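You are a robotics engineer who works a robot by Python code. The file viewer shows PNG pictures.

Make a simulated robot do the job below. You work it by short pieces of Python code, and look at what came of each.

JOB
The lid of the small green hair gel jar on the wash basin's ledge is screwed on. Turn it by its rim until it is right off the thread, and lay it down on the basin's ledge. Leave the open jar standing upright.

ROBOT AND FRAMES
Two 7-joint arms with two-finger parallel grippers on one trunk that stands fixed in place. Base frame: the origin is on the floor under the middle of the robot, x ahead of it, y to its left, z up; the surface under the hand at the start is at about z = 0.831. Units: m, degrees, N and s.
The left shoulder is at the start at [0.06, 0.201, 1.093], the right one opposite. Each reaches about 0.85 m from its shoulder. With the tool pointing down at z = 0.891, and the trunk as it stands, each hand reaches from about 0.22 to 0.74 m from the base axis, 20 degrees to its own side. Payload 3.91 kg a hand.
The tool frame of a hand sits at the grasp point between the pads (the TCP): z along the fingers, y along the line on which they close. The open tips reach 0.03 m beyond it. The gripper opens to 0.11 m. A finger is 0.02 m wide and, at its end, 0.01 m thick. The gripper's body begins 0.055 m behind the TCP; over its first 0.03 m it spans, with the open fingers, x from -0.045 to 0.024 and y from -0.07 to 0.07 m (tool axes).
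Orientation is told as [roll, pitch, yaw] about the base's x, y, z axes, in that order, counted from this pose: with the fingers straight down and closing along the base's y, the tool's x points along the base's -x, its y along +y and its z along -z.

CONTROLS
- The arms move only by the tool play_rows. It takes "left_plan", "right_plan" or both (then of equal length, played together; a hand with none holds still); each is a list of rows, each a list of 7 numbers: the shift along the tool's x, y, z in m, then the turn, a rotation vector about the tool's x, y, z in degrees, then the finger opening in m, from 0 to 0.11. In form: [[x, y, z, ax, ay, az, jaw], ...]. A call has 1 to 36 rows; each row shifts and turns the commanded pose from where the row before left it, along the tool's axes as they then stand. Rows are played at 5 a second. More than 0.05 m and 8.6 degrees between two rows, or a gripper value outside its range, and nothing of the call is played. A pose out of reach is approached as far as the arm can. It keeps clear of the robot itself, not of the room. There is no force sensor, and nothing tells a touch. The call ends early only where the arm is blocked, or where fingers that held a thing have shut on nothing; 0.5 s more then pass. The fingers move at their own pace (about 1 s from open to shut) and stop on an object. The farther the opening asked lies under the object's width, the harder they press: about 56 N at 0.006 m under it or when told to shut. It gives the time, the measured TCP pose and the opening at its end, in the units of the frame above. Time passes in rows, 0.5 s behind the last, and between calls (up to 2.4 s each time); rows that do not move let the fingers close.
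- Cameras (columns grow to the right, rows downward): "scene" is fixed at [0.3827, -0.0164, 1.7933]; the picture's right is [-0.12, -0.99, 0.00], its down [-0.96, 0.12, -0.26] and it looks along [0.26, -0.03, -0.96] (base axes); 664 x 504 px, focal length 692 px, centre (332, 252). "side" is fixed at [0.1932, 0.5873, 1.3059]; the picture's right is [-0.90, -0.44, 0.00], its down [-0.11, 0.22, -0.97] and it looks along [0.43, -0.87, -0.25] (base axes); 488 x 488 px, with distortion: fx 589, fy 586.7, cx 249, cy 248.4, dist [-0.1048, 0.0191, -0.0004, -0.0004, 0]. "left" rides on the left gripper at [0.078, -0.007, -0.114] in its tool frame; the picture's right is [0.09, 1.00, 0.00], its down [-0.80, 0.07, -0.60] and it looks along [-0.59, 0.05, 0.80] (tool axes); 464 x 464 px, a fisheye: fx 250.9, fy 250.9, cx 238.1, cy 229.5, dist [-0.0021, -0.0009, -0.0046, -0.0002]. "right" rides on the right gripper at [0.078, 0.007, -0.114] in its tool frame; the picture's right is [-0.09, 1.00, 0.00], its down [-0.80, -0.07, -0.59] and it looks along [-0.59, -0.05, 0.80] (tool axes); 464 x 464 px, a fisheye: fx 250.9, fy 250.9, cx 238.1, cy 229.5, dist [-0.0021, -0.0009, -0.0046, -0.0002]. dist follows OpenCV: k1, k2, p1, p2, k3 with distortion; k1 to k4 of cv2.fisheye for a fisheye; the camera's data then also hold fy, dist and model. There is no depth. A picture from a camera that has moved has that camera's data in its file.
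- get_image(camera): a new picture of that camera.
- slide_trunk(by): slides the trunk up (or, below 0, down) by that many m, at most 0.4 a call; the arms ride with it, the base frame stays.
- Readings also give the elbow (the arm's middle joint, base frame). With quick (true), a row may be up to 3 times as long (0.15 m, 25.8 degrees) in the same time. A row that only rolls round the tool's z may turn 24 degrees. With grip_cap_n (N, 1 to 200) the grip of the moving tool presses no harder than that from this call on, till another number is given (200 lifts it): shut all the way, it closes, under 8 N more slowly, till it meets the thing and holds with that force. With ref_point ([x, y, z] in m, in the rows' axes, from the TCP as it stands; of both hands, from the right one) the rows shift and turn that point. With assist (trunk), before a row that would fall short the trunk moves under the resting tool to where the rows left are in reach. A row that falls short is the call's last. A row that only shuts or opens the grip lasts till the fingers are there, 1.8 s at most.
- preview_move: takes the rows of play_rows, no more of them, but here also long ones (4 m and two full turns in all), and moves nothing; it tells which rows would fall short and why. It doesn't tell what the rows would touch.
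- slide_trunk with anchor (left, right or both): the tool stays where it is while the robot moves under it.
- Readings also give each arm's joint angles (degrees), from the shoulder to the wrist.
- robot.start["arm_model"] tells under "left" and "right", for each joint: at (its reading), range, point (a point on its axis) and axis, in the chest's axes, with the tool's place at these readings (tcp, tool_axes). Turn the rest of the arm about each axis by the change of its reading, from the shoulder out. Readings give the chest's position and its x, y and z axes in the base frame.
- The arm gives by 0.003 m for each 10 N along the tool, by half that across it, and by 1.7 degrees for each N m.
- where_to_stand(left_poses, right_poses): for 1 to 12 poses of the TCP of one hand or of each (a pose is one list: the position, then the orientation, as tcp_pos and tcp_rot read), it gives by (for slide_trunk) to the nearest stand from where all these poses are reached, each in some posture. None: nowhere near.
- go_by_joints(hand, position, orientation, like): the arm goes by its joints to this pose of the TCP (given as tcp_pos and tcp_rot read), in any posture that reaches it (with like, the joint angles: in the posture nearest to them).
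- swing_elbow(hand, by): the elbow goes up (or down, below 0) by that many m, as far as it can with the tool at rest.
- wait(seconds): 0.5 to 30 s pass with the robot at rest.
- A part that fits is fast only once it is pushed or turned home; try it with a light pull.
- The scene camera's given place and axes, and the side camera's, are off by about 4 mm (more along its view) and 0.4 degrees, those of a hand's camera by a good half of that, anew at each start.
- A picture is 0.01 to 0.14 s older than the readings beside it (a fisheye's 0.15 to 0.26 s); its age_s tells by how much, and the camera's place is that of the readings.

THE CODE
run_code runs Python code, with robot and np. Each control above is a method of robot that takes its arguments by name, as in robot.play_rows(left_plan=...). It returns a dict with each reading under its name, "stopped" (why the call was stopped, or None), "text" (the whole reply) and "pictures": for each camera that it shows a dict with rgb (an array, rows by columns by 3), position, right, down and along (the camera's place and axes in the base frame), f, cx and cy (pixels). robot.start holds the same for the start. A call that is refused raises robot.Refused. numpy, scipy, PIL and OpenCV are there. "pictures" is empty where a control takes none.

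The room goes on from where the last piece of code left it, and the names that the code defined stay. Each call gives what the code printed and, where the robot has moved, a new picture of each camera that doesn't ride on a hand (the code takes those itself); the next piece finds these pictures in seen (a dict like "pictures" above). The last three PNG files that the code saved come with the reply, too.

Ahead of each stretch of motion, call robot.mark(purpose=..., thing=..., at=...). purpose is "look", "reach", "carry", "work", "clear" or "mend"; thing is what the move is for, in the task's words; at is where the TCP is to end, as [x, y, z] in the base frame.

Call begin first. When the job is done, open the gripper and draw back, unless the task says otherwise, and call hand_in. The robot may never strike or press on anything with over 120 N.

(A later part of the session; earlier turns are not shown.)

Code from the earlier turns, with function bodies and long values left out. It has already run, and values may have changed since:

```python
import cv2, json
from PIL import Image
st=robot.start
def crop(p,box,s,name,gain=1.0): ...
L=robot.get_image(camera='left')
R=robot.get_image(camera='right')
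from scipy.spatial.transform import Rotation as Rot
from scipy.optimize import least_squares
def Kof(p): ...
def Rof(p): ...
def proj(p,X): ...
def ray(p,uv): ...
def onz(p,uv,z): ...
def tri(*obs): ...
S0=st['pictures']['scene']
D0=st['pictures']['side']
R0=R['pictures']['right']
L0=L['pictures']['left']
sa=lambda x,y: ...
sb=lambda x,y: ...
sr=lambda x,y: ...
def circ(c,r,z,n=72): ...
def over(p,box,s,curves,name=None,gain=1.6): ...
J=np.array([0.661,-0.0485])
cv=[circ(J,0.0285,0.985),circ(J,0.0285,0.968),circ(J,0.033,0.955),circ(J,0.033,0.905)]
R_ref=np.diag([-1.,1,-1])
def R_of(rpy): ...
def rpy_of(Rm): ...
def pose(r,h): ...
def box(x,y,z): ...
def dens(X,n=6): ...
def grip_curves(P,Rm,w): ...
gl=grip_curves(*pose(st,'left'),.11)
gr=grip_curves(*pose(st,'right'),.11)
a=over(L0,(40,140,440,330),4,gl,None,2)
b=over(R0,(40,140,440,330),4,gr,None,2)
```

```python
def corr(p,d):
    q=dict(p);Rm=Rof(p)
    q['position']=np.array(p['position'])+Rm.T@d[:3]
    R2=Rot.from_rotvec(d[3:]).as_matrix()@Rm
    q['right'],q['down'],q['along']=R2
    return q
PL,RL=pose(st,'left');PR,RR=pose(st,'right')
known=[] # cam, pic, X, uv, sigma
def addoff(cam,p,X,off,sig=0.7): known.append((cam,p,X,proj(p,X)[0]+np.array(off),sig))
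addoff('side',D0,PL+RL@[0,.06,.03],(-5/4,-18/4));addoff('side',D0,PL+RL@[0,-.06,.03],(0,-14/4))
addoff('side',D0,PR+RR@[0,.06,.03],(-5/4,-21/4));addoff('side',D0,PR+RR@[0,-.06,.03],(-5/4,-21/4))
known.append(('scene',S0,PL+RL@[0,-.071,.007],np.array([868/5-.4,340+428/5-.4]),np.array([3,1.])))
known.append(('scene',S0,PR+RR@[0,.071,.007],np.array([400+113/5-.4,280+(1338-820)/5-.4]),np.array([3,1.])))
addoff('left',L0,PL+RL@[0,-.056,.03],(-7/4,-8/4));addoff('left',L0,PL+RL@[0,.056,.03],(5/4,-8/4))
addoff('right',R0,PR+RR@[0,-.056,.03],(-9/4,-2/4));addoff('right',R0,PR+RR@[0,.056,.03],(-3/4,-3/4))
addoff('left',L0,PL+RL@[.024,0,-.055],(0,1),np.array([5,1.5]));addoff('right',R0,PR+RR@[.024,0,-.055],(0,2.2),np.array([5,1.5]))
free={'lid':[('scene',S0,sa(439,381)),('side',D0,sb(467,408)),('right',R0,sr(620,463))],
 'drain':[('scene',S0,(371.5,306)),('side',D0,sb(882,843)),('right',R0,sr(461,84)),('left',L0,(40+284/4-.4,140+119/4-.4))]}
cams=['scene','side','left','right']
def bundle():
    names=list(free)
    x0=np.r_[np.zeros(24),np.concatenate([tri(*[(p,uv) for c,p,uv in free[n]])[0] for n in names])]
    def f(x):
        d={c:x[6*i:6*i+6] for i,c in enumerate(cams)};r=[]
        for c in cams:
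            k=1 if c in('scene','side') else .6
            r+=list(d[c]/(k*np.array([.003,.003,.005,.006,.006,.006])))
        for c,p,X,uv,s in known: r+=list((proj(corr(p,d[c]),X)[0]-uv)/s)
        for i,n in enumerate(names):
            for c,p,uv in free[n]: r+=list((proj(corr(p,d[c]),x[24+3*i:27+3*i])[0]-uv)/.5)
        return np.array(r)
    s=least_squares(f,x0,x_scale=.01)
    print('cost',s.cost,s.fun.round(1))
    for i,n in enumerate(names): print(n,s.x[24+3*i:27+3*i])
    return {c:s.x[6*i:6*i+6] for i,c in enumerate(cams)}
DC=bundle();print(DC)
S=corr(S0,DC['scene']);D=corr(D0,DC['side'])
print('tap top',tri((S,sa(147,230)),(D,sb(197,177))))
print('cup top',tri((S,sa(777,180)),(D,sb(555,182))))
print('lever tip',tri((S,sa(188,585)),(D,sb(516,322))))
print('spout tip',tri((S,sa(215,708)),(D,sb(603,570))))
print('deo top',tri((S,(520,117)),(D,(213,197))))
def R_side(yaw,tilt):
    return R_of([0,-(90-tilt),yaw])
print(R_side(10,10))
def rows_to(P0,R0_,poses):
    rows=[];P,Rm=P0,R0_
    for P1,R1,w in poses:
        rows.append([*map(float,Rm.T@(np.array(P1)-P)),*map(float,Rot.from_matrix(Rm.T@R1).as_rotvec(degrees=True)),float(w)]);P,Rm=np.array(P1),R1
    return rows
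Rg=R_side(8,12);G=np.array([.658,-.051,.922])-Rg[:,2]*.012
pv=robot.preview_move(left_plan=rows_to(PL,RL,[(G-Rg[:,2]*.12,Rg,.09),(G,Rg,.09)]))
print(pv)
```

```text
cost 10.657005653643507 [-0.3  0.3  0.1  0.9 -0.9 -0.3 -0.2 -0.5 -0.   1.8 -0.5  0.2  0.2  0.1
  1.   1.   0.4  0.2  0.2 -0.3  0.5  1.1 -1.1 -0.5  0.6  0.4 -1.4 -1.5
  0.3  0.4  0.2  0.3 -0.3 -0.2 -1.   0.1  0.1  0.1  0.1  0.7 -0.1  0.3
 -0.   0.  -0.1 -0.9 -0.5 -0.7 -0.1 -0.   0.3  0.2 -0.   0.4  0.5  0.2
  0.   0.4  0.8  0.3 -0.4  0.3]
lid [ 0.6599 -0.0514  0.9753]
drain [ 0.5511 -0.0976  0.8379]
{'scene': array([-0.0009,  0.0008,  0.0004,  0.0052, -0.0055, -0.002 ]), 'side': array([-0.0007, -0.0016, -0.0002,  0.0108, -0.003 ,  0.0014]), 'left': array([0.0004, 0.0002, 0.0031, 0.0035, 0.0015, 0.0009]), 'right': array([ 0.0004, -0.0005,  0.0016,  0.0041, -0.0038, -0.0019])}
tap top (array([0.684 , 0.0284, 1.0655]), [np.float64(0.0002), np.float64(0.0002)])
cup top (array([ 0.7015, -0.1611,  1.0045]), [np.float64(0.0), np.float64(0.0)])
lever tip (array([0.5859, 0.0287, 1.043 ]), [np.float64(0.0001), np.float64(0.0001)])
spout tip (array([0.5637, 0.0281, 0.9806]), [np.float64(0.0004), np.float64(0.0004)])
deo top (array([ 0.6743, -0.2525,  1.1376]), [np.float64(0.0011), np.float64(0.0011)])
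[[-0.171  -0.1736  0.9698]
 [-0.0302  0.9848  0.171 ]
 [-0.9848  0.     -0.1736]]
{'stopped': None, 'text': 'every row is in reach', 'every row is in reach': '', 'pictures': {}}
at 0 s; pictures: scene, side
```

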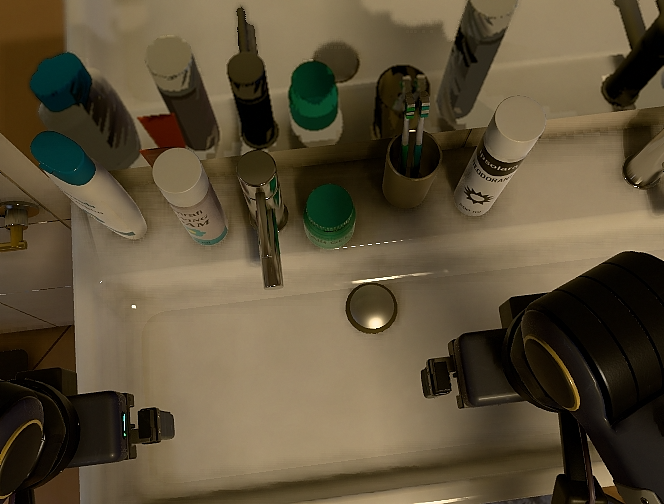

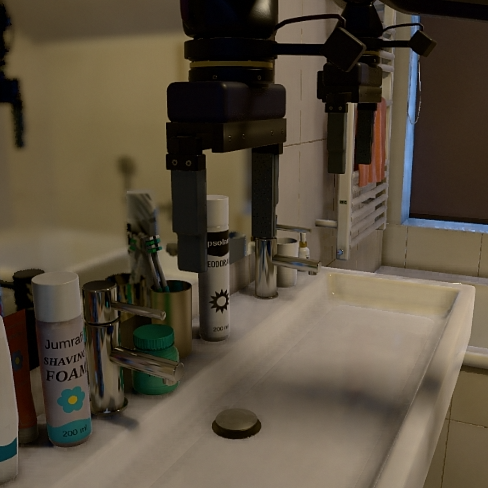

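```python
AM=st['arm_model']
def fk(h,q,r=st):
    m=AM[h];Rm=np.eye(3);t=np.zeros(3);pts=[]
    for a,p,q0,qi in zip(m['axis'],m['point'],m['at'],q):
        a=np.array(a)/np.linalg.norm(a);p=np.array(p)
        pts.append(Rm@p+t)
        Rj=Rot.from_rotvec(a*np.radians(qi-q0)).as_matrix()
        t=Rm@(p-Rj@p)+t;Rm=Rm@Rj
    C=np.array(r['chest axes']).T;c=np.array(r['chest position'])
    return C@(Rm@m['tcp']+t)+c,C@Rm@np.array(m['tool_axes']).T,np.array(pts)@C.T+c
print(fk('left',st['left_joint angles']))
def ik(h,q,P,Rm,r=st):
    q=np.array(q,float)
    for it in range(30):
        p,R_,_=fk(h,q,r);e=np.r_[P-p,.3*Rot.from_matrix(Rm@R_.T).as_rotvec()]
        if np.linalg.norm(e)<1e-4:break
        Jm=np.zeros((6,7))
        for i in range(7):
            q2=q.copy();q2[i]+=.01;p2,R2,_=fk(h,q2,r)
            Jm[:,i]=np.r_[p2-p,.3*Rot.from_matrix(R2@R_.T).as_rotvec()]/np.radians(.01)
        q+=np.degrees(Jm.T@np.linalg.solve(Jm@Jm.T+1e-4*np.eye(6),e))
    return q
Rz=lambda a:Rot.from_euler('z',a,degrees=True).as_matrix()
def ease(n,k=3):
    v=np.minimum(np.minimum(np.arange(1,n+1),np.arange(n,0,-1)),k).astype(float);return np.cumsum(v)/v.sum()
def bez(pts,s):
    pts=[np.array(p,float) for p in pts]
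    while len(pts)>1: pts=[a*(1-s)+b*s for a,b in zip(pts[:-1],pts[1:])]
    return pts[0]
J=np.array([.660,-.0514])
YAW,TILT=8,12
Rg=R_side(YAW,TILT)@Rz(180);G=np.array([*J,.921])-Rg[:,2]*.012
PRE=G-Rg[:,2]*.125
for sg in(1,-1):
    path=[(bez([PL,[.44,.10,1.10],PRE+[-.04,.01,.04],PRE],s),R_side(YAW*s,90-(90-TILT)*s)@Rz(sg*180*s),.11-.02*s) for s in ease(27)]
    q=st['left_joint angles']
    for i,(P,Rm,w) in enumerate(path):
        q=ik('left',q,P,Rm)
        if i%3==2: pts=fk('left',q)[2];print(q.round(0),P,pts[3],pts[5])
    print(ik('left',q,G,Rg).round(0))
    print(robot.preview_move(left_plan=rows_to(PL,RL,path+[(G,Rg,.09)]))['text'])
for n,uv in dict(edge1=(335,248),edge2=(402,240),wall1=(310,167),wall2=(600,130),tap2=(642,171),rim=(430,488)).items(): print(n,onz(S,uv,0.89))
cv=[circ(J,0.029,0.9753),circ(J,0.029,0.959),circ(J,0.034,0.942),circ(J,0.034,0.895),circ(J,0.031,0.890)]
a=over(S,(290,170,370,265),8,cv);b=over(D,(115,310,200,405),8,cv);Image.fromarray(np.hstack([a,b])).save('a.png')
```

```text
(array([0.3998, 0.1595, 1.2141]), array([[-1.    ,  0.0017,  0.0106],
       [ 0.0018,  0.9998,  0.018 ],
       [-0.0105,  0.018 , -0.9998]]), array([[0.0604, 0.1459, 0.9426],
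       [0.0605, 0.2011, 1.0938],
       [0.0773, 0.2281, 1.1901],
       [0.1165, 0.2912, 1.4147],
       [0.2064, 0.2478, 1.4161],
       [0.3976, 0.1558, 1.4191],
       [0.3984, 0.1571, 1.3491]]))
[-22.  10.   1.  93. -21.  80.  12.] [0.4164 0.1608 1.1853] [0.1137 0.295  1.4141] [0.3941 0.1605 1.3891]
[-24.  11.   3. 102. -29.  64.   2.] [0.4292 0.1252 1.1456] [0.12   0.2901 1.4144] [0.374  0.1236 1.3431]
[-27.  16.   5. 109. -42.  51.  -2.] [0.4429 0.0867 1.1072] [0.1413 0.274  1.4138] [0.3563 0.0828 1.2931]
[-33.  23.   3. 114. -63.  43.   2.] [0.4573 0.0478 1.0709] [0.1725 0.2401 1.4103] [0.3418 0.0408 1.2402]
[-39.  33.  -0. 115. -85.  42.   8.] [0.4722 0.0109 1.0374] [0.2034 0.1875 1.3998] [ 0.331  -0.0002  1.1856]
[ -45.   44.   -4.  113. -102.   47.    8.] [ 0.4874 -0.0218  1.0073] [0.2283 0.1271 1.3777] [ 0.3243 -0.0373  1.1306]
[ -50.   56.   -8.  110. -112.   54.    2.] [ 0.5026 -0.0479  0.9814] [0.2414 0.067  1.3458] [ 0.322  -0.0681  1.0764]
[ -54.   66.  -13.  104. -116.   61.  -10.] [ 0.5176 -0.0649  0.9604] [0.2425 0.0129 1.3076] [ 0.3244 -0.0898  1.0246]
[ -56.   73.  -17.  101. -116.   64.  -19.] [ 0.5273 -0.0701  0.9495] [ 0.2393 -0.0172  1.28  ] [ 0.3286 -0.0979  0.9922]
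[ -44.   80.  -21.   80. -122.   53.  -25.]
every row is in reach
[-24.  10.  -2.  93. -21.  80.  41.] [0.4164 0.1608 1.1853] [0.1129 0.2931 1.4148] [0.3941 0.1605 1.3891]
[-29.  11.  -3. 102. -27.  64.  73.] [0.4292 0.1252 1.1456] [0.1172 0.285  1.4162] [0.374  0.1236 1.3431]
[-36.  16.  -6. 109. -39.  49. 111.] [0.4429 0.0867 1.1072] [0.1338 0.2624 1.418 ] [0.3564 0.0828 1.2931]
[-47.  24. -14. 114. -55.  38. 155.] [0.4573 0.0478 1.0709] [0.1536 0.2143 1.4184] [0.3419 0.0408 1.2403]
[-60.  36. -26. 115. -75.  29. 206.] [0.4722 0.0109 1.0374] [0.16   0.1337 1.4097] [ 0.331  -0.0002  1.1857]
[-69.  50. -34. 113. -95.  27. 258.] [ 0.4874 -0.0218  1.0073] [0.1559 0.0472 1.3793] [ 0.3243 -0.0373  1.1306]
[ -68.   61.  -31.  110. -106.   37.  298.] [ 0.5026 -0.0479  0.9814] [ 0.1707 -0.0014  1.341 ] [ 0.322  -0.068   1.0764]
[ -66.   70.  -28.  104. -110.   49.  327.] [ 0.5176 -0.0649  0.9604] [ 0.1897 -0.0333  1.3003] [ 0.3244 -0.0897  1.0246]
[ -64.   76.  -26.  101. -112.   56.  345.] [ 0.5273 -0.0701  0.9495] [ 0.2019 -0.0483  1.2729] [ 0.3287 -0.0979  0.9921]
[ -51.   83.  -31.   80. -117.   46.  340.]
left hand would fall short: row 21, 22, 23, 24, 25, 26, 27, 28 (row 21: the arm would meet the robot's body; short by 0.01 m and 6.0 degrees; another posture of the arm reaches the last pose; with assist the robot looks for a place from which the rows are in reach)
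edge1 [ 0.627 -0.055  0.89 ]
edge2 [ 0.6268 -0.1467  0.89  ]
wall1 [ 0.7476 -0.0354  0.89  ]
wall2 [ 0.7522 -0.4505  0.89  ]
tap2 [ 0.684  -0.4948  0.89  ]
rim [ 0.3068 -0.1324  0.89  ]
at 0 s; pictures: scene, side, a.png
```

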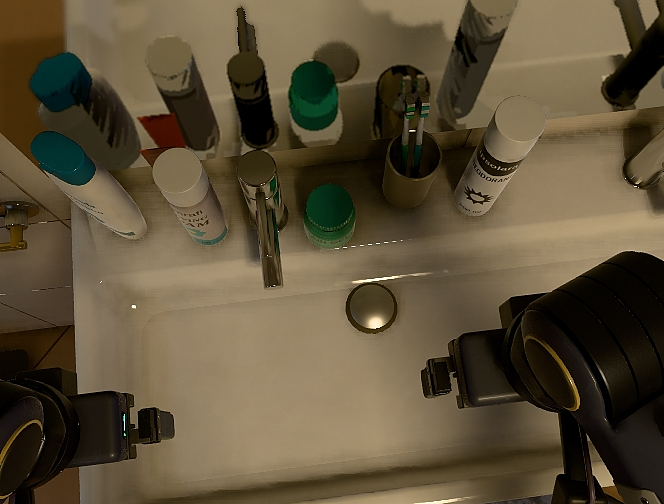

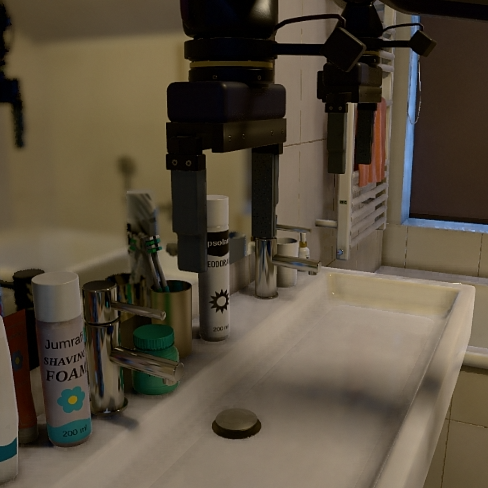

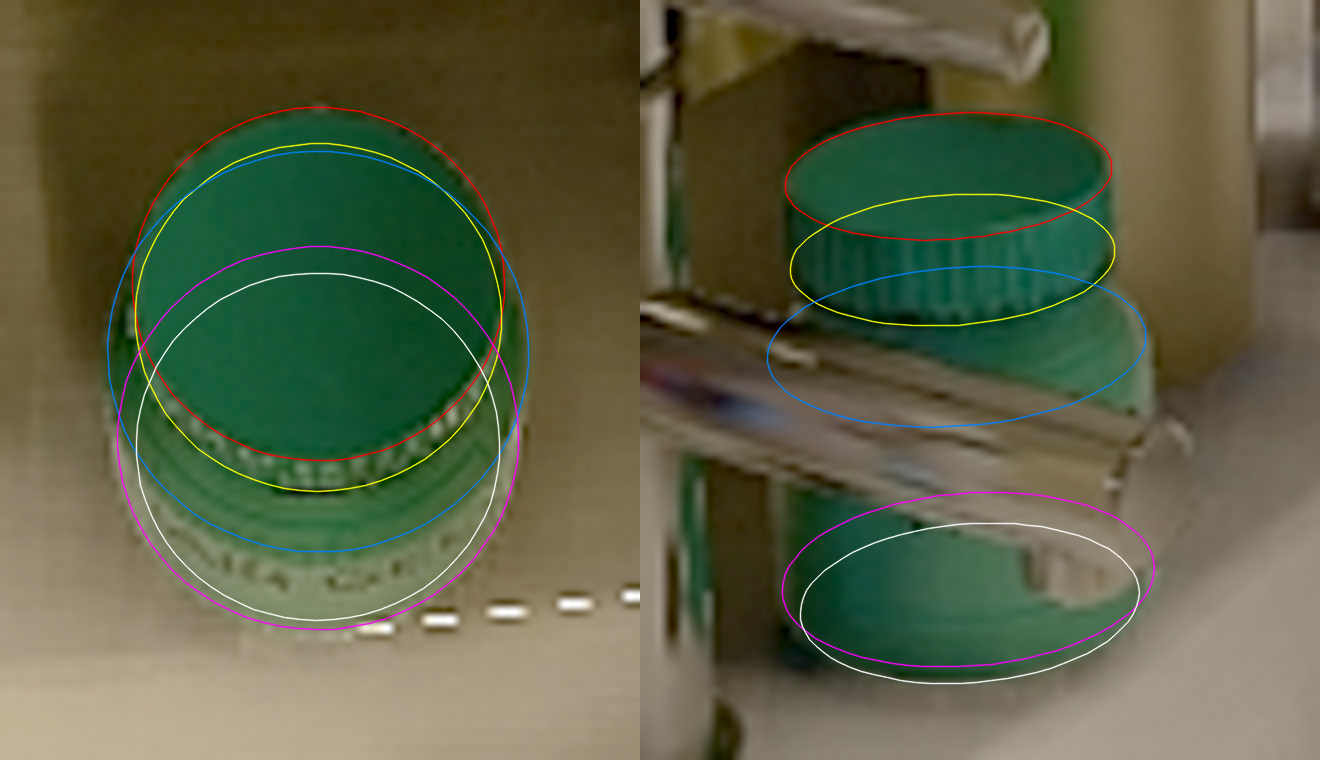

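```python
YAW,TILT=9,12
Rg=R_side(YAW,TILT)@Rz(180);G=np.array([*J,.919])-Rg[:,2]*.014
PRE=G-Rg[:,2]*.11
path=[(bez([PL,[.44,.10,1.10],PRE+[-.05,.0,.04],PRE],s),R_side(YAW*s,90-(90-TILT)*s)@Rz(180*s),.11 if s<.3 else .085) for s in ease(27)]
CMD={'left':(PL,RL,.11),'right':(PR,RR,.11)}
def check(rows):
    a=np.array(rows);print('rows',len(a),'max step',np.linalg.norm(a[:,:3],axis=1).max().round(4),np.linalg.norm(a[:,3:6],axis=1).max().round(2))
def plans(**paths):
    return {h+'_plan':rows_to(CMD[h][0],CMD[h][1],p) for h,p in paths.items()}
def go(kw={},**paths):
    global last
    pl=plans(**paths)
    for v in pl.values(): check(v)
    t=robot.preview_move(**pl)['text']
    if 'every row is in reach' not in t: print('NOT MOVED',t);return
    last=robot.play_rows(**pl,**kw);print(last['text'])
    for h,p in paths.items():
        CMD[h]=p[-1];P,Rm=pose(last,h)
        print(h,'err',P-p[-1][0],Rot.from_matrix(Rm@p[-1][1].T).as_rotvec(degrees=True).round(2))
    return last
def pic(c): 
    return robot.get_image(camera=c)['pictures'][c]
robot.mark(purpose='reach',thing='hair gel jar',at=list(map(float,G)))
go(left=path)
L1=pic('left');D1=pic('side');S1=pic('scene');R1=pic('right');r1=last
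cv=[circ(J,0.029,0.9753),circ(J,0.029,0.959),circ(J,0.0345,0.937),circ(J,0.0345,0.895)]
over(corr(L1,DC['left']),(60,40,420,320),3,cv,'a.png')
over(corr(D1,DC['side']),(100,240,400,480),4,grip_curves(*pose(last,'left'),last['left_gripper_width']),'b.png')
```

```text
rows 27 max step 0.0192 7.76
t: 6.6
left_tcp_pos: [0.5381, -0.0728, 0.9447]
left_tcp_rot: [1.4, 77.9, -169.9]
left_gripper_width: 0.0851
left_joint angles: [-57.1, 75.5, -16.1, 96.1, -112.8, 64.4, -22.6]
left_elbow: [0.2374, -0.0263, 1.2679]
right_tcp_pos: [0.4118, -0.1624, 1.2434]
right_tcp_rot: [0.0, 0.0, -0.2]
right_gripper_width: 0.1103
right_joint angles: [-15.9, 9.4, 6.9, 82.4, -19.0, 95.3, 22.3]
right_elbow: [0.1146, -0.3004, 1.4118]
left joints allow a turn about the tool's z of: [160.0, -230.0]
trunk travel left (down, up): [-0.537, 0.053]
chest position: [0.0096, 0.0174, 1.0973]
chest axes: [[1.0, -0.0005, -0.0079], [0.0003, 0.9999, -0.0166], [0.0079, 0.0166, 0.9998]]
left err [-0.0021 -0.0024 -0.0001] [-0.3   0.05 -0.27]
at 7 s; pictures: scene, side, a.png, b.png
```

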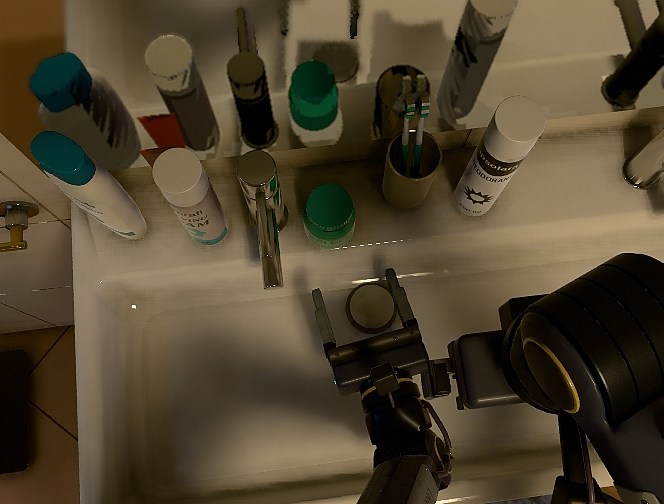

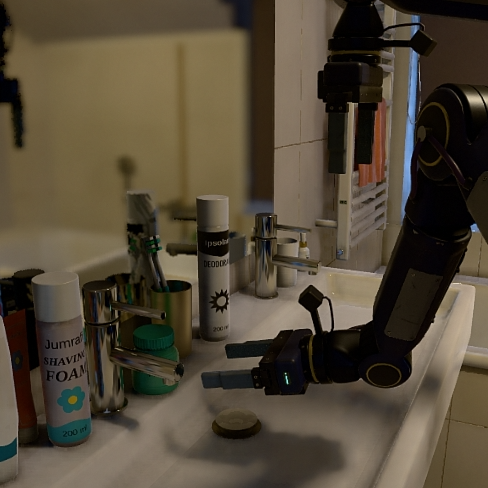

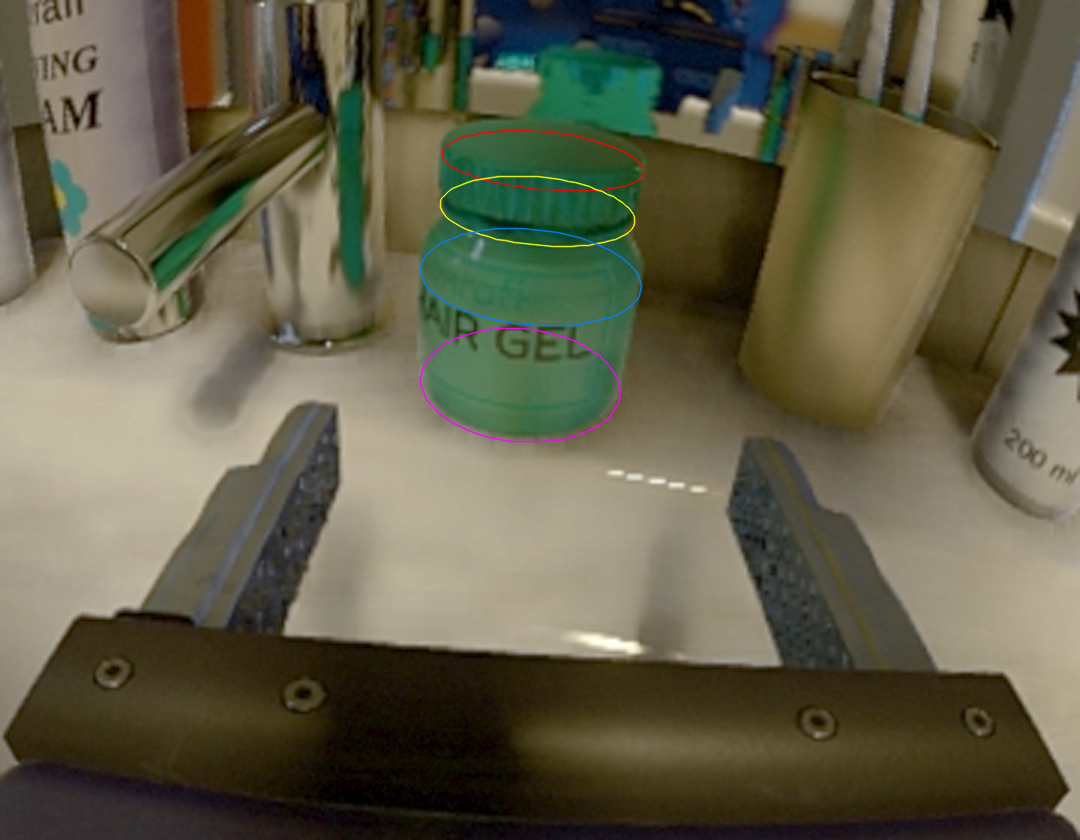

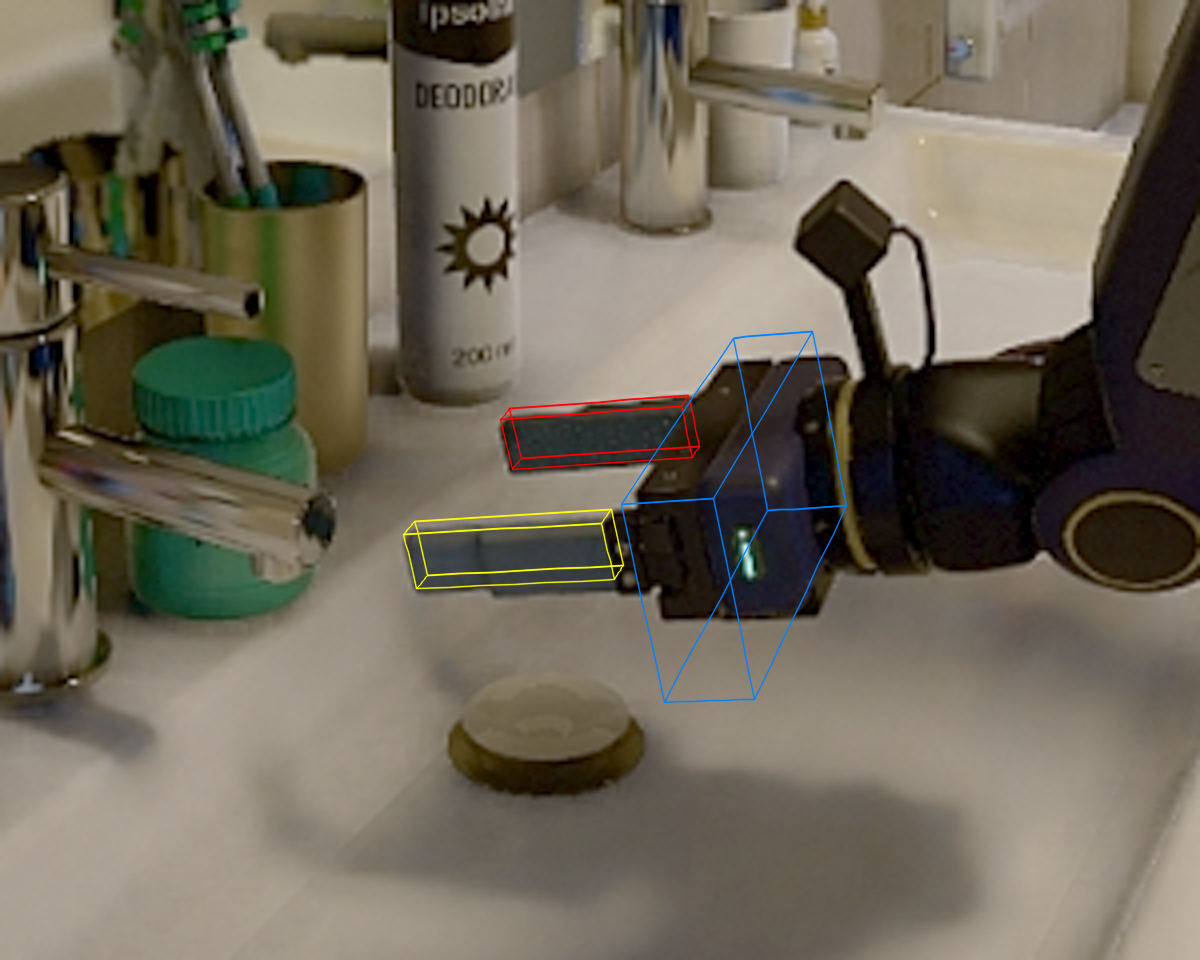

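```python
ERR={'left':[np.zeros(3),pose(r1,'left')[0]-CMD['left'][0]],'right':[np.zeros(3),pose(r1,'right')[0]-PR]}
P,Rm=pose(r1,'left')
jt=Rm.T@(np.array([*J,.919+.003])-P);Jc=CMD['left'][0]+CMD['left'][1]@jt;print(jt,Jc)
G=Jc-Rg[:,2]*.014
P0=CMD['left'][0]
robot.mark(purpose='reach',thing='hair gel jar',at=list(map(float,G)))
go(left=[(P0+(G-P0)*s,Rg,.085) for s in ease(9)])
L2=pic('left');D2=pic('side');S2=pic('scene');r2=last
cv=[circ(J,0.029,0.978),circ(J,0.029,0.962),circ(J,0.0345,0.940),circ(J,0.0345,0.898)]
gc=grip_curves(*pose(last,'left'),last['left_gripper_width'])[:2]
over(corr(L2,DC['left']),(60,40,420,320),3,cv+gc,'a.png')
over(corr(S2,DC['scene']),(220,130,440,340),4,gc,'b.png')
```

```text
[ 0.0037 -0.0028  0.1257] [ 0.662  -0.0483  0.9223]
rows 9 max step 0.016 0.0
t: 8.9
left_tcp_pos: [0.6462, -0.0526, 0.9246]
left_tcp_rot: [1.2, 77.9, -169.9]
left_gripper_width: 0.0851
left_joint angles: [-46.3, 81.4, -21.1, 79.0, -118.3, 54.3, -27.3]
left_elbow: [0.292, -0.0088, 1.2228]
right_tcp_pos: [0.4117, -0.1624, 1.2434]
right_tcp_rot: [0.0, 0.0, -0.2]
right_gripper_width: 0.1103
right_joint angles: [-15.9, 9.3, 6.9, 82.5, -19.0, 95.2, 22.3]
right_elbow: [0.11, -0.3042, 1.4106]
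left joints allow a turn about the tool's z of: [160.0, -230.0]
trunk travel left (down, up): [-0.537, 0.053]
chest position: [0.0098, 0.0175, 1.0973]
chest axes: [[1.0, -0.0005, -0.0081], [0.0003, 0.9999, -0.0167], [0.0081, 0.0167, 0.9998]]
left err [-0.0023 -0.0022 -0.0006] [-0.26  0.06 -0.07]
at 9 s; pictures: scene, side, a.png, b.png
```

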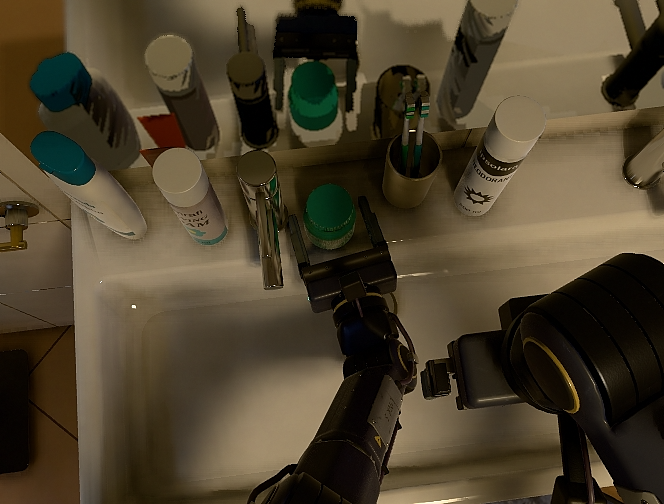

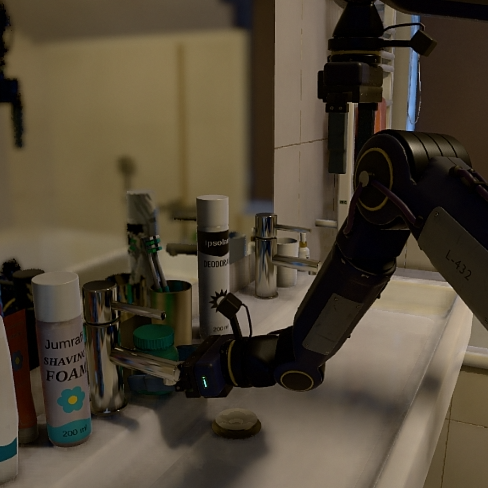

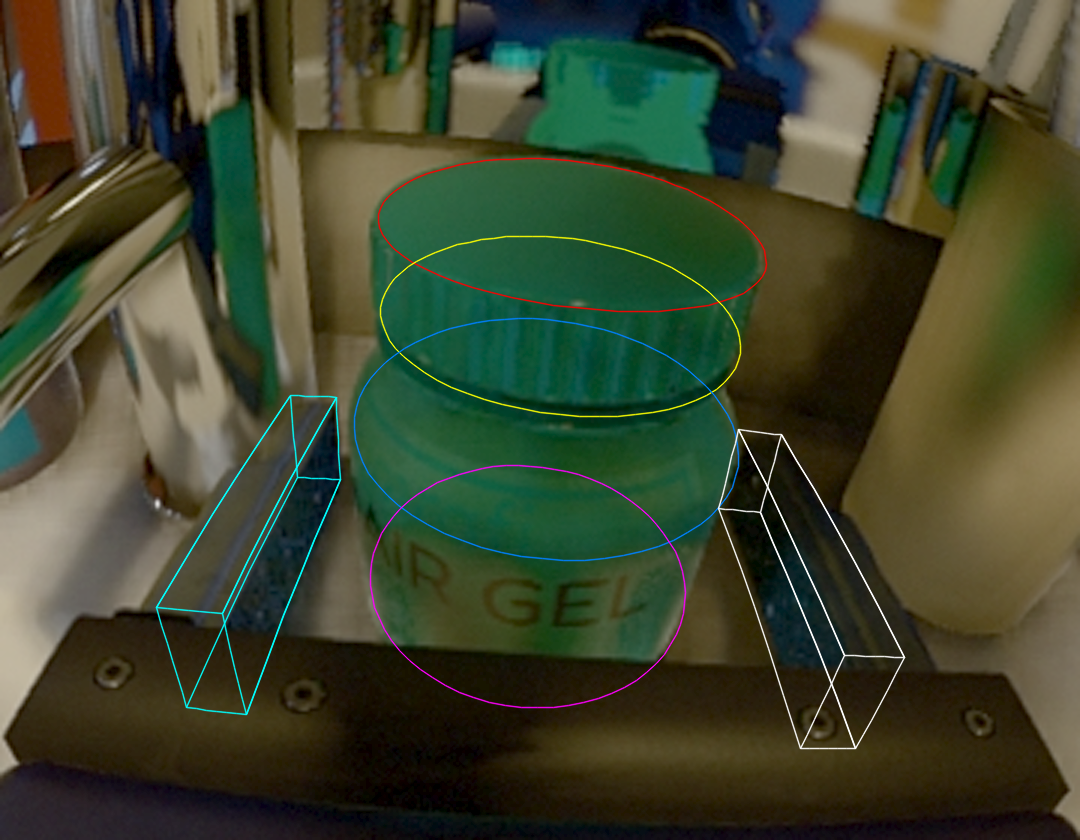

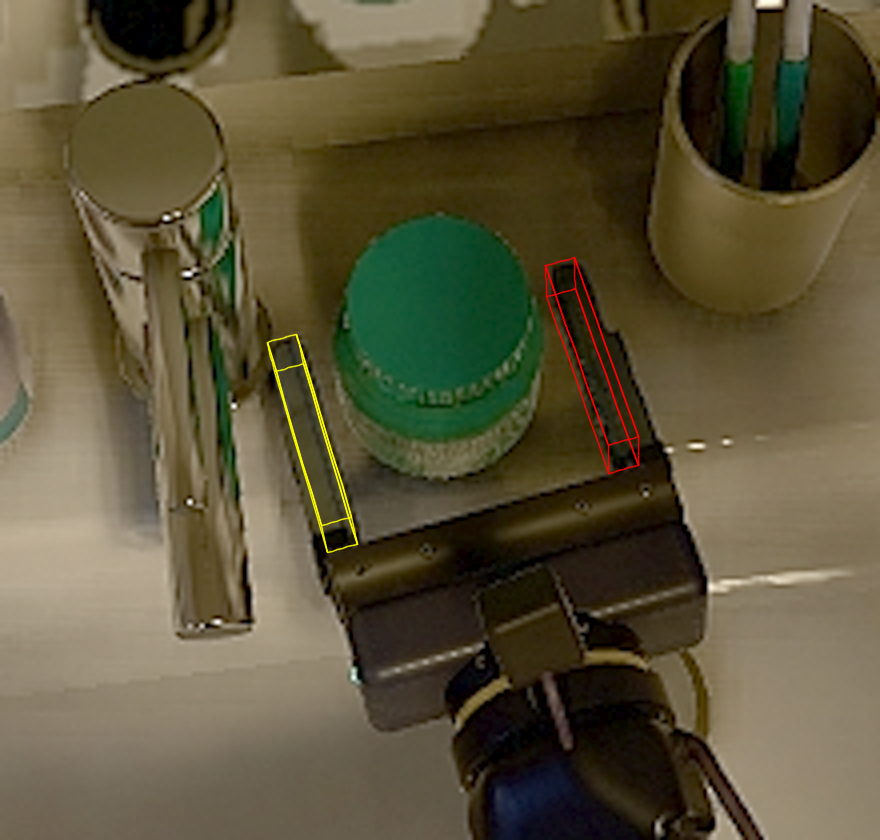

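```python
G=G-Rg[:,1]*.001
robot.mark(purpose='reach',thing='hair gel jar',at=list(map(float,G)))
go(left=[(G,Rg,.05),(G,Rg,.05),(G,Rg,.05),(G,Rg,.05)])
L3=pic('left');r3=last
gc=grip_curves(*pose(last,'left'),last['left_gripper_width'])[:2]
over(corr(L3,DC['left']),(60,40,420,320),3,cv+gc,'a.png')
# candidates for the holding place
for H,yaw in(((.52,-.10),-25),((.52,-.12),-35),((.50,-.10),-40)):
    Rh=R_side(yaw,TILT)@Rz(180);Ph=np.array([*H,.98])-Rh[:,2]*.014
    q=last['left_joint angles']
    for s in np.linspace(0,1,10): q=ik('left',q,G+(Ph-G)*s,R_side(YAW+(yaw-YAW)*s,TILT)@Rz(180))
    pts=fk('left',q)[2];print(H,yaw,q.round(0),pts[3],pts[5])
    q=ik('right',last['right_joint angles'],np.array([*H,1.055]),R_of([0,0,0]));print(' right',q.round(0),fk('right',q)[2][3])
    q2=ik('right',q,np.array([*H,1.055]),R_of([0,0,20]));print(' right yaw20',q2.round(0))
for yaw in(0,90,150): print(robot.where_to_stand(right_poses=[[.665,-.37,.905,0,0,yaw]])['text'])
print(ik('right',q,np.array([.665,-.37,.905]),R_of([0,0,0])).round(0))
```

```text
rows 4 max step 0.001 0.0
t: 9.8
left_tcp_pos: [0.6459, -0.0523, 0.9252]
left_tcp_rot: [1.4, 77.9, -169.8]
left_gripper_width: 0.0667
left_joint angles: [-46.3, 81.2, -21.1, 79.4, -118.5, 54.2, -27.1]
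left_elbow: [0.2894, -0.008, 1.225]
right_tcp_pos: [0.4119, -0.1623, 1.2434]
right_tcp_rot: [0.0, 0.0, -0.2]
right_gripper_width: 0.1103
right_joint angles: [-15.9, 9.3, 6.9, 82.5, -19.0, 95.3, 22.3]
right_elbow: [0.111, -0.3015, 1.4096]
left joints allow a turn about the tool's z of: [160.0, -230.0]
trunk travel left (down, up): [-0.537, 0.053]
chest position: [0.0099, 0.0175, 1.0973]
chest axes: [[1.0, -0.0004, -0.0082], [0.0003, 0.9999, -0.0167], [0.0082, 0.0167, 0.9998]]
left err [-0.0024 -0.0029 -0.    ] [-0.3   0.05 -0.17]
(0.52, -0.1) -25 [ -51.   62.  -21.  116. -165.   61.   -2.] [0.2464 0.0372 1.3237] [ 0.3258 -0.0094  1.0256]
 right [-15.  38.   5.  80. -23.  71.  29.] [ 0.2612 -0.2407  1.3629]
 right yaw20 [-13.  38.   9.  80. -26.  71.  10.]
(0.52, -0.12) -35 [ -47.   61.  -20.  114. -180.   60.    2.] [0.2605 0.0522 1.322 ] [0.3445 0.0029 1.0256]
 right [-14.  37.   4.  81. -23.  70.  26.] [ 0.2562 -0.2493  1.3652]
 right yaw20 [-11.  37.   8.  81. -25.  71.   8.]
(0.5, -0.1) -40 [ -45.   59.  -23.  120. -190.   64.    5.] [0.2644 0.0672 1.3278] [0.3359 0.0378 1.0256]
 right [-16.  35.   5.  85. -23.  69.  30.] [ 0.2479 -0.2461  1.3716]
 right yaw20 [-13.  35.   9.  85. -26.  70.  12.]
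by: None
by: None
by: None
[ 14.  69.   1.  30. -21.  77. -10.]
at 10 s; pictures: scene, side, a.png
```

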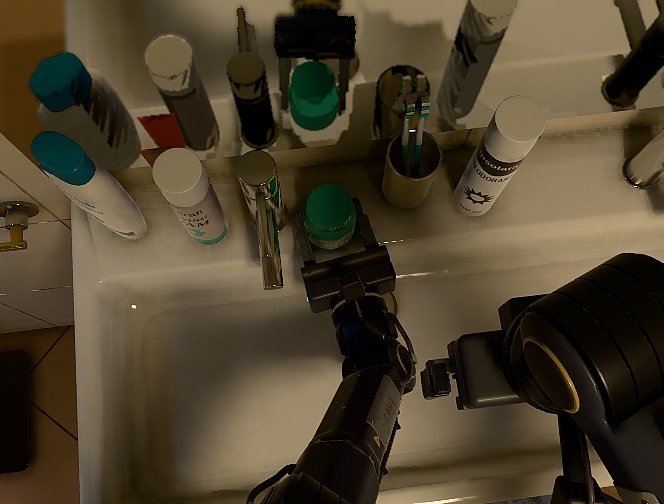

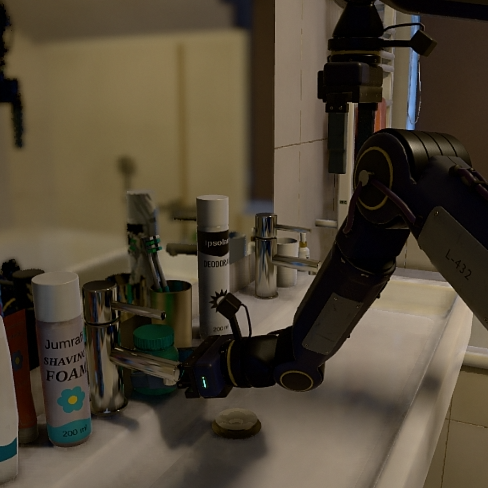

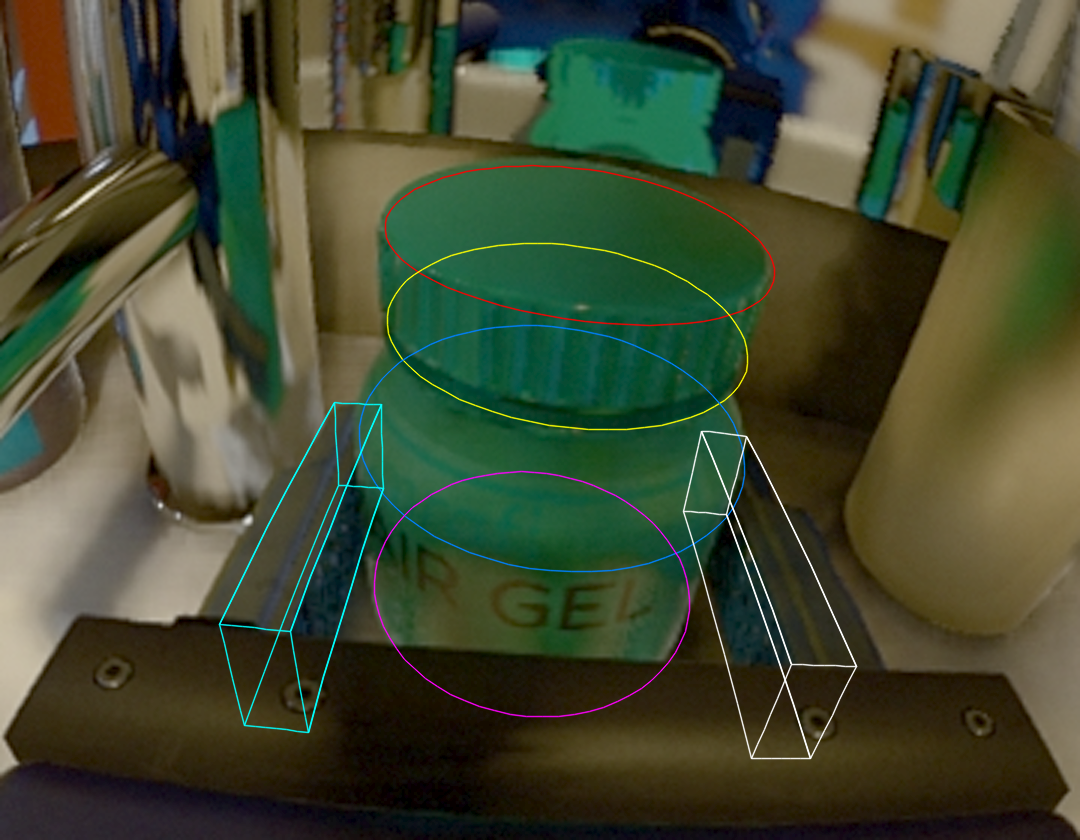

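```python
for T in([.665,-.37,.925],[.665,-.35,.925],[.675,-.36,.925],[.66,-.33,.925]):
    for yaw in (0,90,160):
        print(T,yaw,robot.preview_move(**plans(right=[(np.array([.55,-.33,1.05]),R_of([0,0,yaw]),.11),(np.array(T),R_of([0,0,yaw]),.11)]))['text'])
    print(robot.where_to_stand(right_poses=[T+[0,0,0]])['text'])
for H,yaw in(((.52,-.10),-10),((.52,-.10),-20),((.52,-.12),-30),((.50,-.10),-40)):
    Rh=R_side(yaw,TILT)@Rz(180);Ph=np.array([*H,.97])-Rh[:,2]*.014
    lp=[(G+[-.06,-.015,.02],Rg,.05)]+[(Ph,Rh,.05)]*8
    rp=[(PR,RR,.08),(np.array([.47,-.17,1.2]),R_of([0,0,-100]),.08),(np.array([*H,1.1]),R_of([0,0,-135]),.08)]+[(np.array([*H,1.043]),R_of([0,0,a]),.08) for a in(-135,-70,0,70,140,195)]
    print(H,yaw,robot.preview_move(**plans(left=lp,right=rp))['text'])
```

```text
[0.665, -0.37, 0.925] 0 every row is in reach
[0.665, -0.37, 0.925] 90 every row is in reach
[0.665, -0.37, 0.925] 160 every row is in reach
by: None
[0.665, -0.35, 0.925] 0 every row is in reach
[0.665, -0.35, 0.925] 90 every row is in reach
[0.665, -0.35, 0.925] 160 every row is in reach
by: None
[0.675, -0.36, 0.925] 0 every row is in reach
[0.675, -0.36, 0.925] 90 every row is in reach
[0.675, -0.36, 0.925] 160 every row is in reach
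by: None
[0.66, -0.33, 0.925] 0 every row is in reach
[0.66, -0.33, 0.925] 90 every row is in reach
[0.66, -0.33, 0.925] 160 every row is in reach
by: 0.0
(0.52, -0.1) -10 every row is in reach
(0.52, -0.1) -20 every row is in reach
(0.52, -0.12) -30 left hand would fall short: row 2, 3, 4, 5, 6, 7, 8, 9 (row 2: joint 5 at its end (1 is at the shoulder); short by 0.007 m and 4.0 degrees; another posture of the arm reaches the last pose; with assist the robot looks for a place from which the rows are in reach)
(0.5, -0.1) -40 left hand would fall short: row 2, 3, 4, 5, 6, 7, 8, 9 (row 2: joint 5 at its end (1 is at the shoulder); short by 0.035 m and 17.0 degrees; another posture of the arm reaches the last pose; with assist the robot looks for a place from which the rows are in reach)
at 10 s; pictures: scene, side
```

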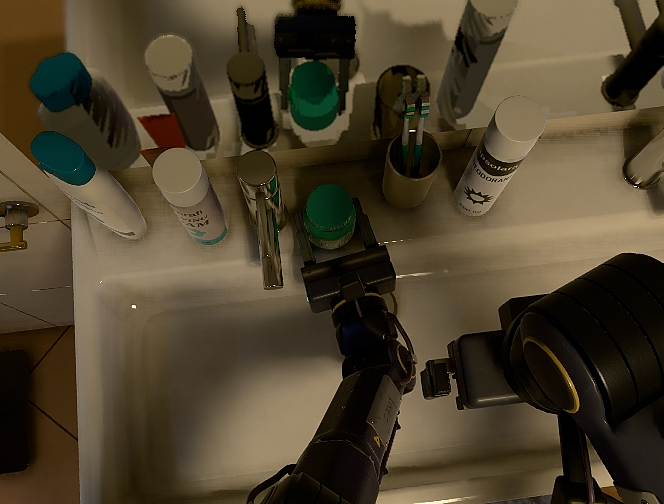

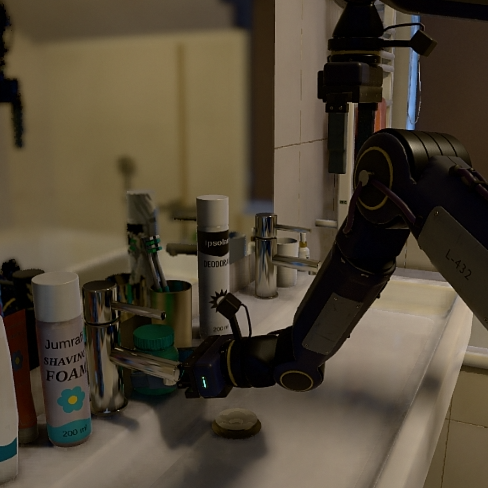

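```python
JG=G+Rg[:,2]*.014          # jar axis point at the pads, on the ledge
HY=-12;JH=np.array([.53,-.11,.962])
Rh=R_side(HY,TILT)@Rz(180);Ph=JH-Rh[:,2]*.014
def jar_pose(s):
    c=bez([JG,JG+[0,0,.035],JG+[-.07,-.02,.04],JH],s)
    u=np.clip((s-.25)/.75,0,1);u=u*u*(3-2*u)*.5+u*.5
    Rm=R_side(YAW+(HY-YAW)*u,TILT)@Rz(180)
    return c-Rm[:,2]*.014,Rm,.05
robot.mark(purpose='carry',thing='hair gel jar',at=list(map(float,Ph)))
go(left=[jar_pose(s) for s in ease(13)])
L4=pic('left');D4=pic('side');S4=pic('scene');R4=pic('right');r4=last
P3,R3=pose(r3,'left');P4,R4m=pose(r4,'left')
mv=lambda X:(X-P3)@R3@R4m.T+P4
cv4=[mv(c) for c in cv];print(mv(np.array([*J,.978])))
over(corr(L4,DC['left']),(60,40,420,320),3,cv4,'a.png')
u=proj(S4,JH)[0].astype(int);a=over(corr(S4,DC['scene']),(u[0]-50,u[1]-50,u[0]+50,u[1]+50),6,cv4[:2])
u=proj(D4,JH)[0].astype(int);b=over(corr(D4,DC['side']),(u[0]-50,u[1]-70,u[0]+50,u[1]+30),6,cv4[:2])
u=proj(R4,JH)[0].astype(int);c=over(corr(R4,DC['right']),(u[0]-50,u[1]-50,u[0]+50,u[1]+50),6,cv4[:2])
Image.fromarray(np.hstack([a,b,c])).save('b.png')
```

```text
rows 13 max step 0.0194 3.16
t: 12.7
left_tcp_pos: [0.5143, -0.1091, 0.9646]
left_tcp_rot: [0.7, 77.8, 168.9]
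left_gripper_width: 0.0667
left_joint angles: [-58.3, 69.6, -17.1, 106.3, -137.3, 60.3, -12.6]
left_elbow: [0.2267, -0.0104, 1.2962]
right_tcp_pos: [0.4118, -0.1624, 1.2434]
right_tcp_rot: [0.0, 0.0, -0.2]
right_gripper_width: 0.1103
right_joint angles: [-15.9, 9.4, 6.9, 82.4, -19.0, 95.3, 22.3]
right_elbow: [0.111, -0.3015, 1.4096]
left joints allow a turn about the tool's z of: [110.0, -230.0]
trunk travel left (down, up): [-0.537, 0.053]
chest position: [0.0095, 0.0175, 1.0973]
chest axes: [[1.0, -0.0004, -0.0078], [0.0003, 0.9999, -0.0167], [0.0078, 0.0167, 0.9998]]
left err [-0.0023 -0.0019 -0.0003] [-0.1   0.23  0.22]
[ 0.5279 -0.1134  1.0174]
at 13 s; pictures: scene, side, a.png, b.png
```

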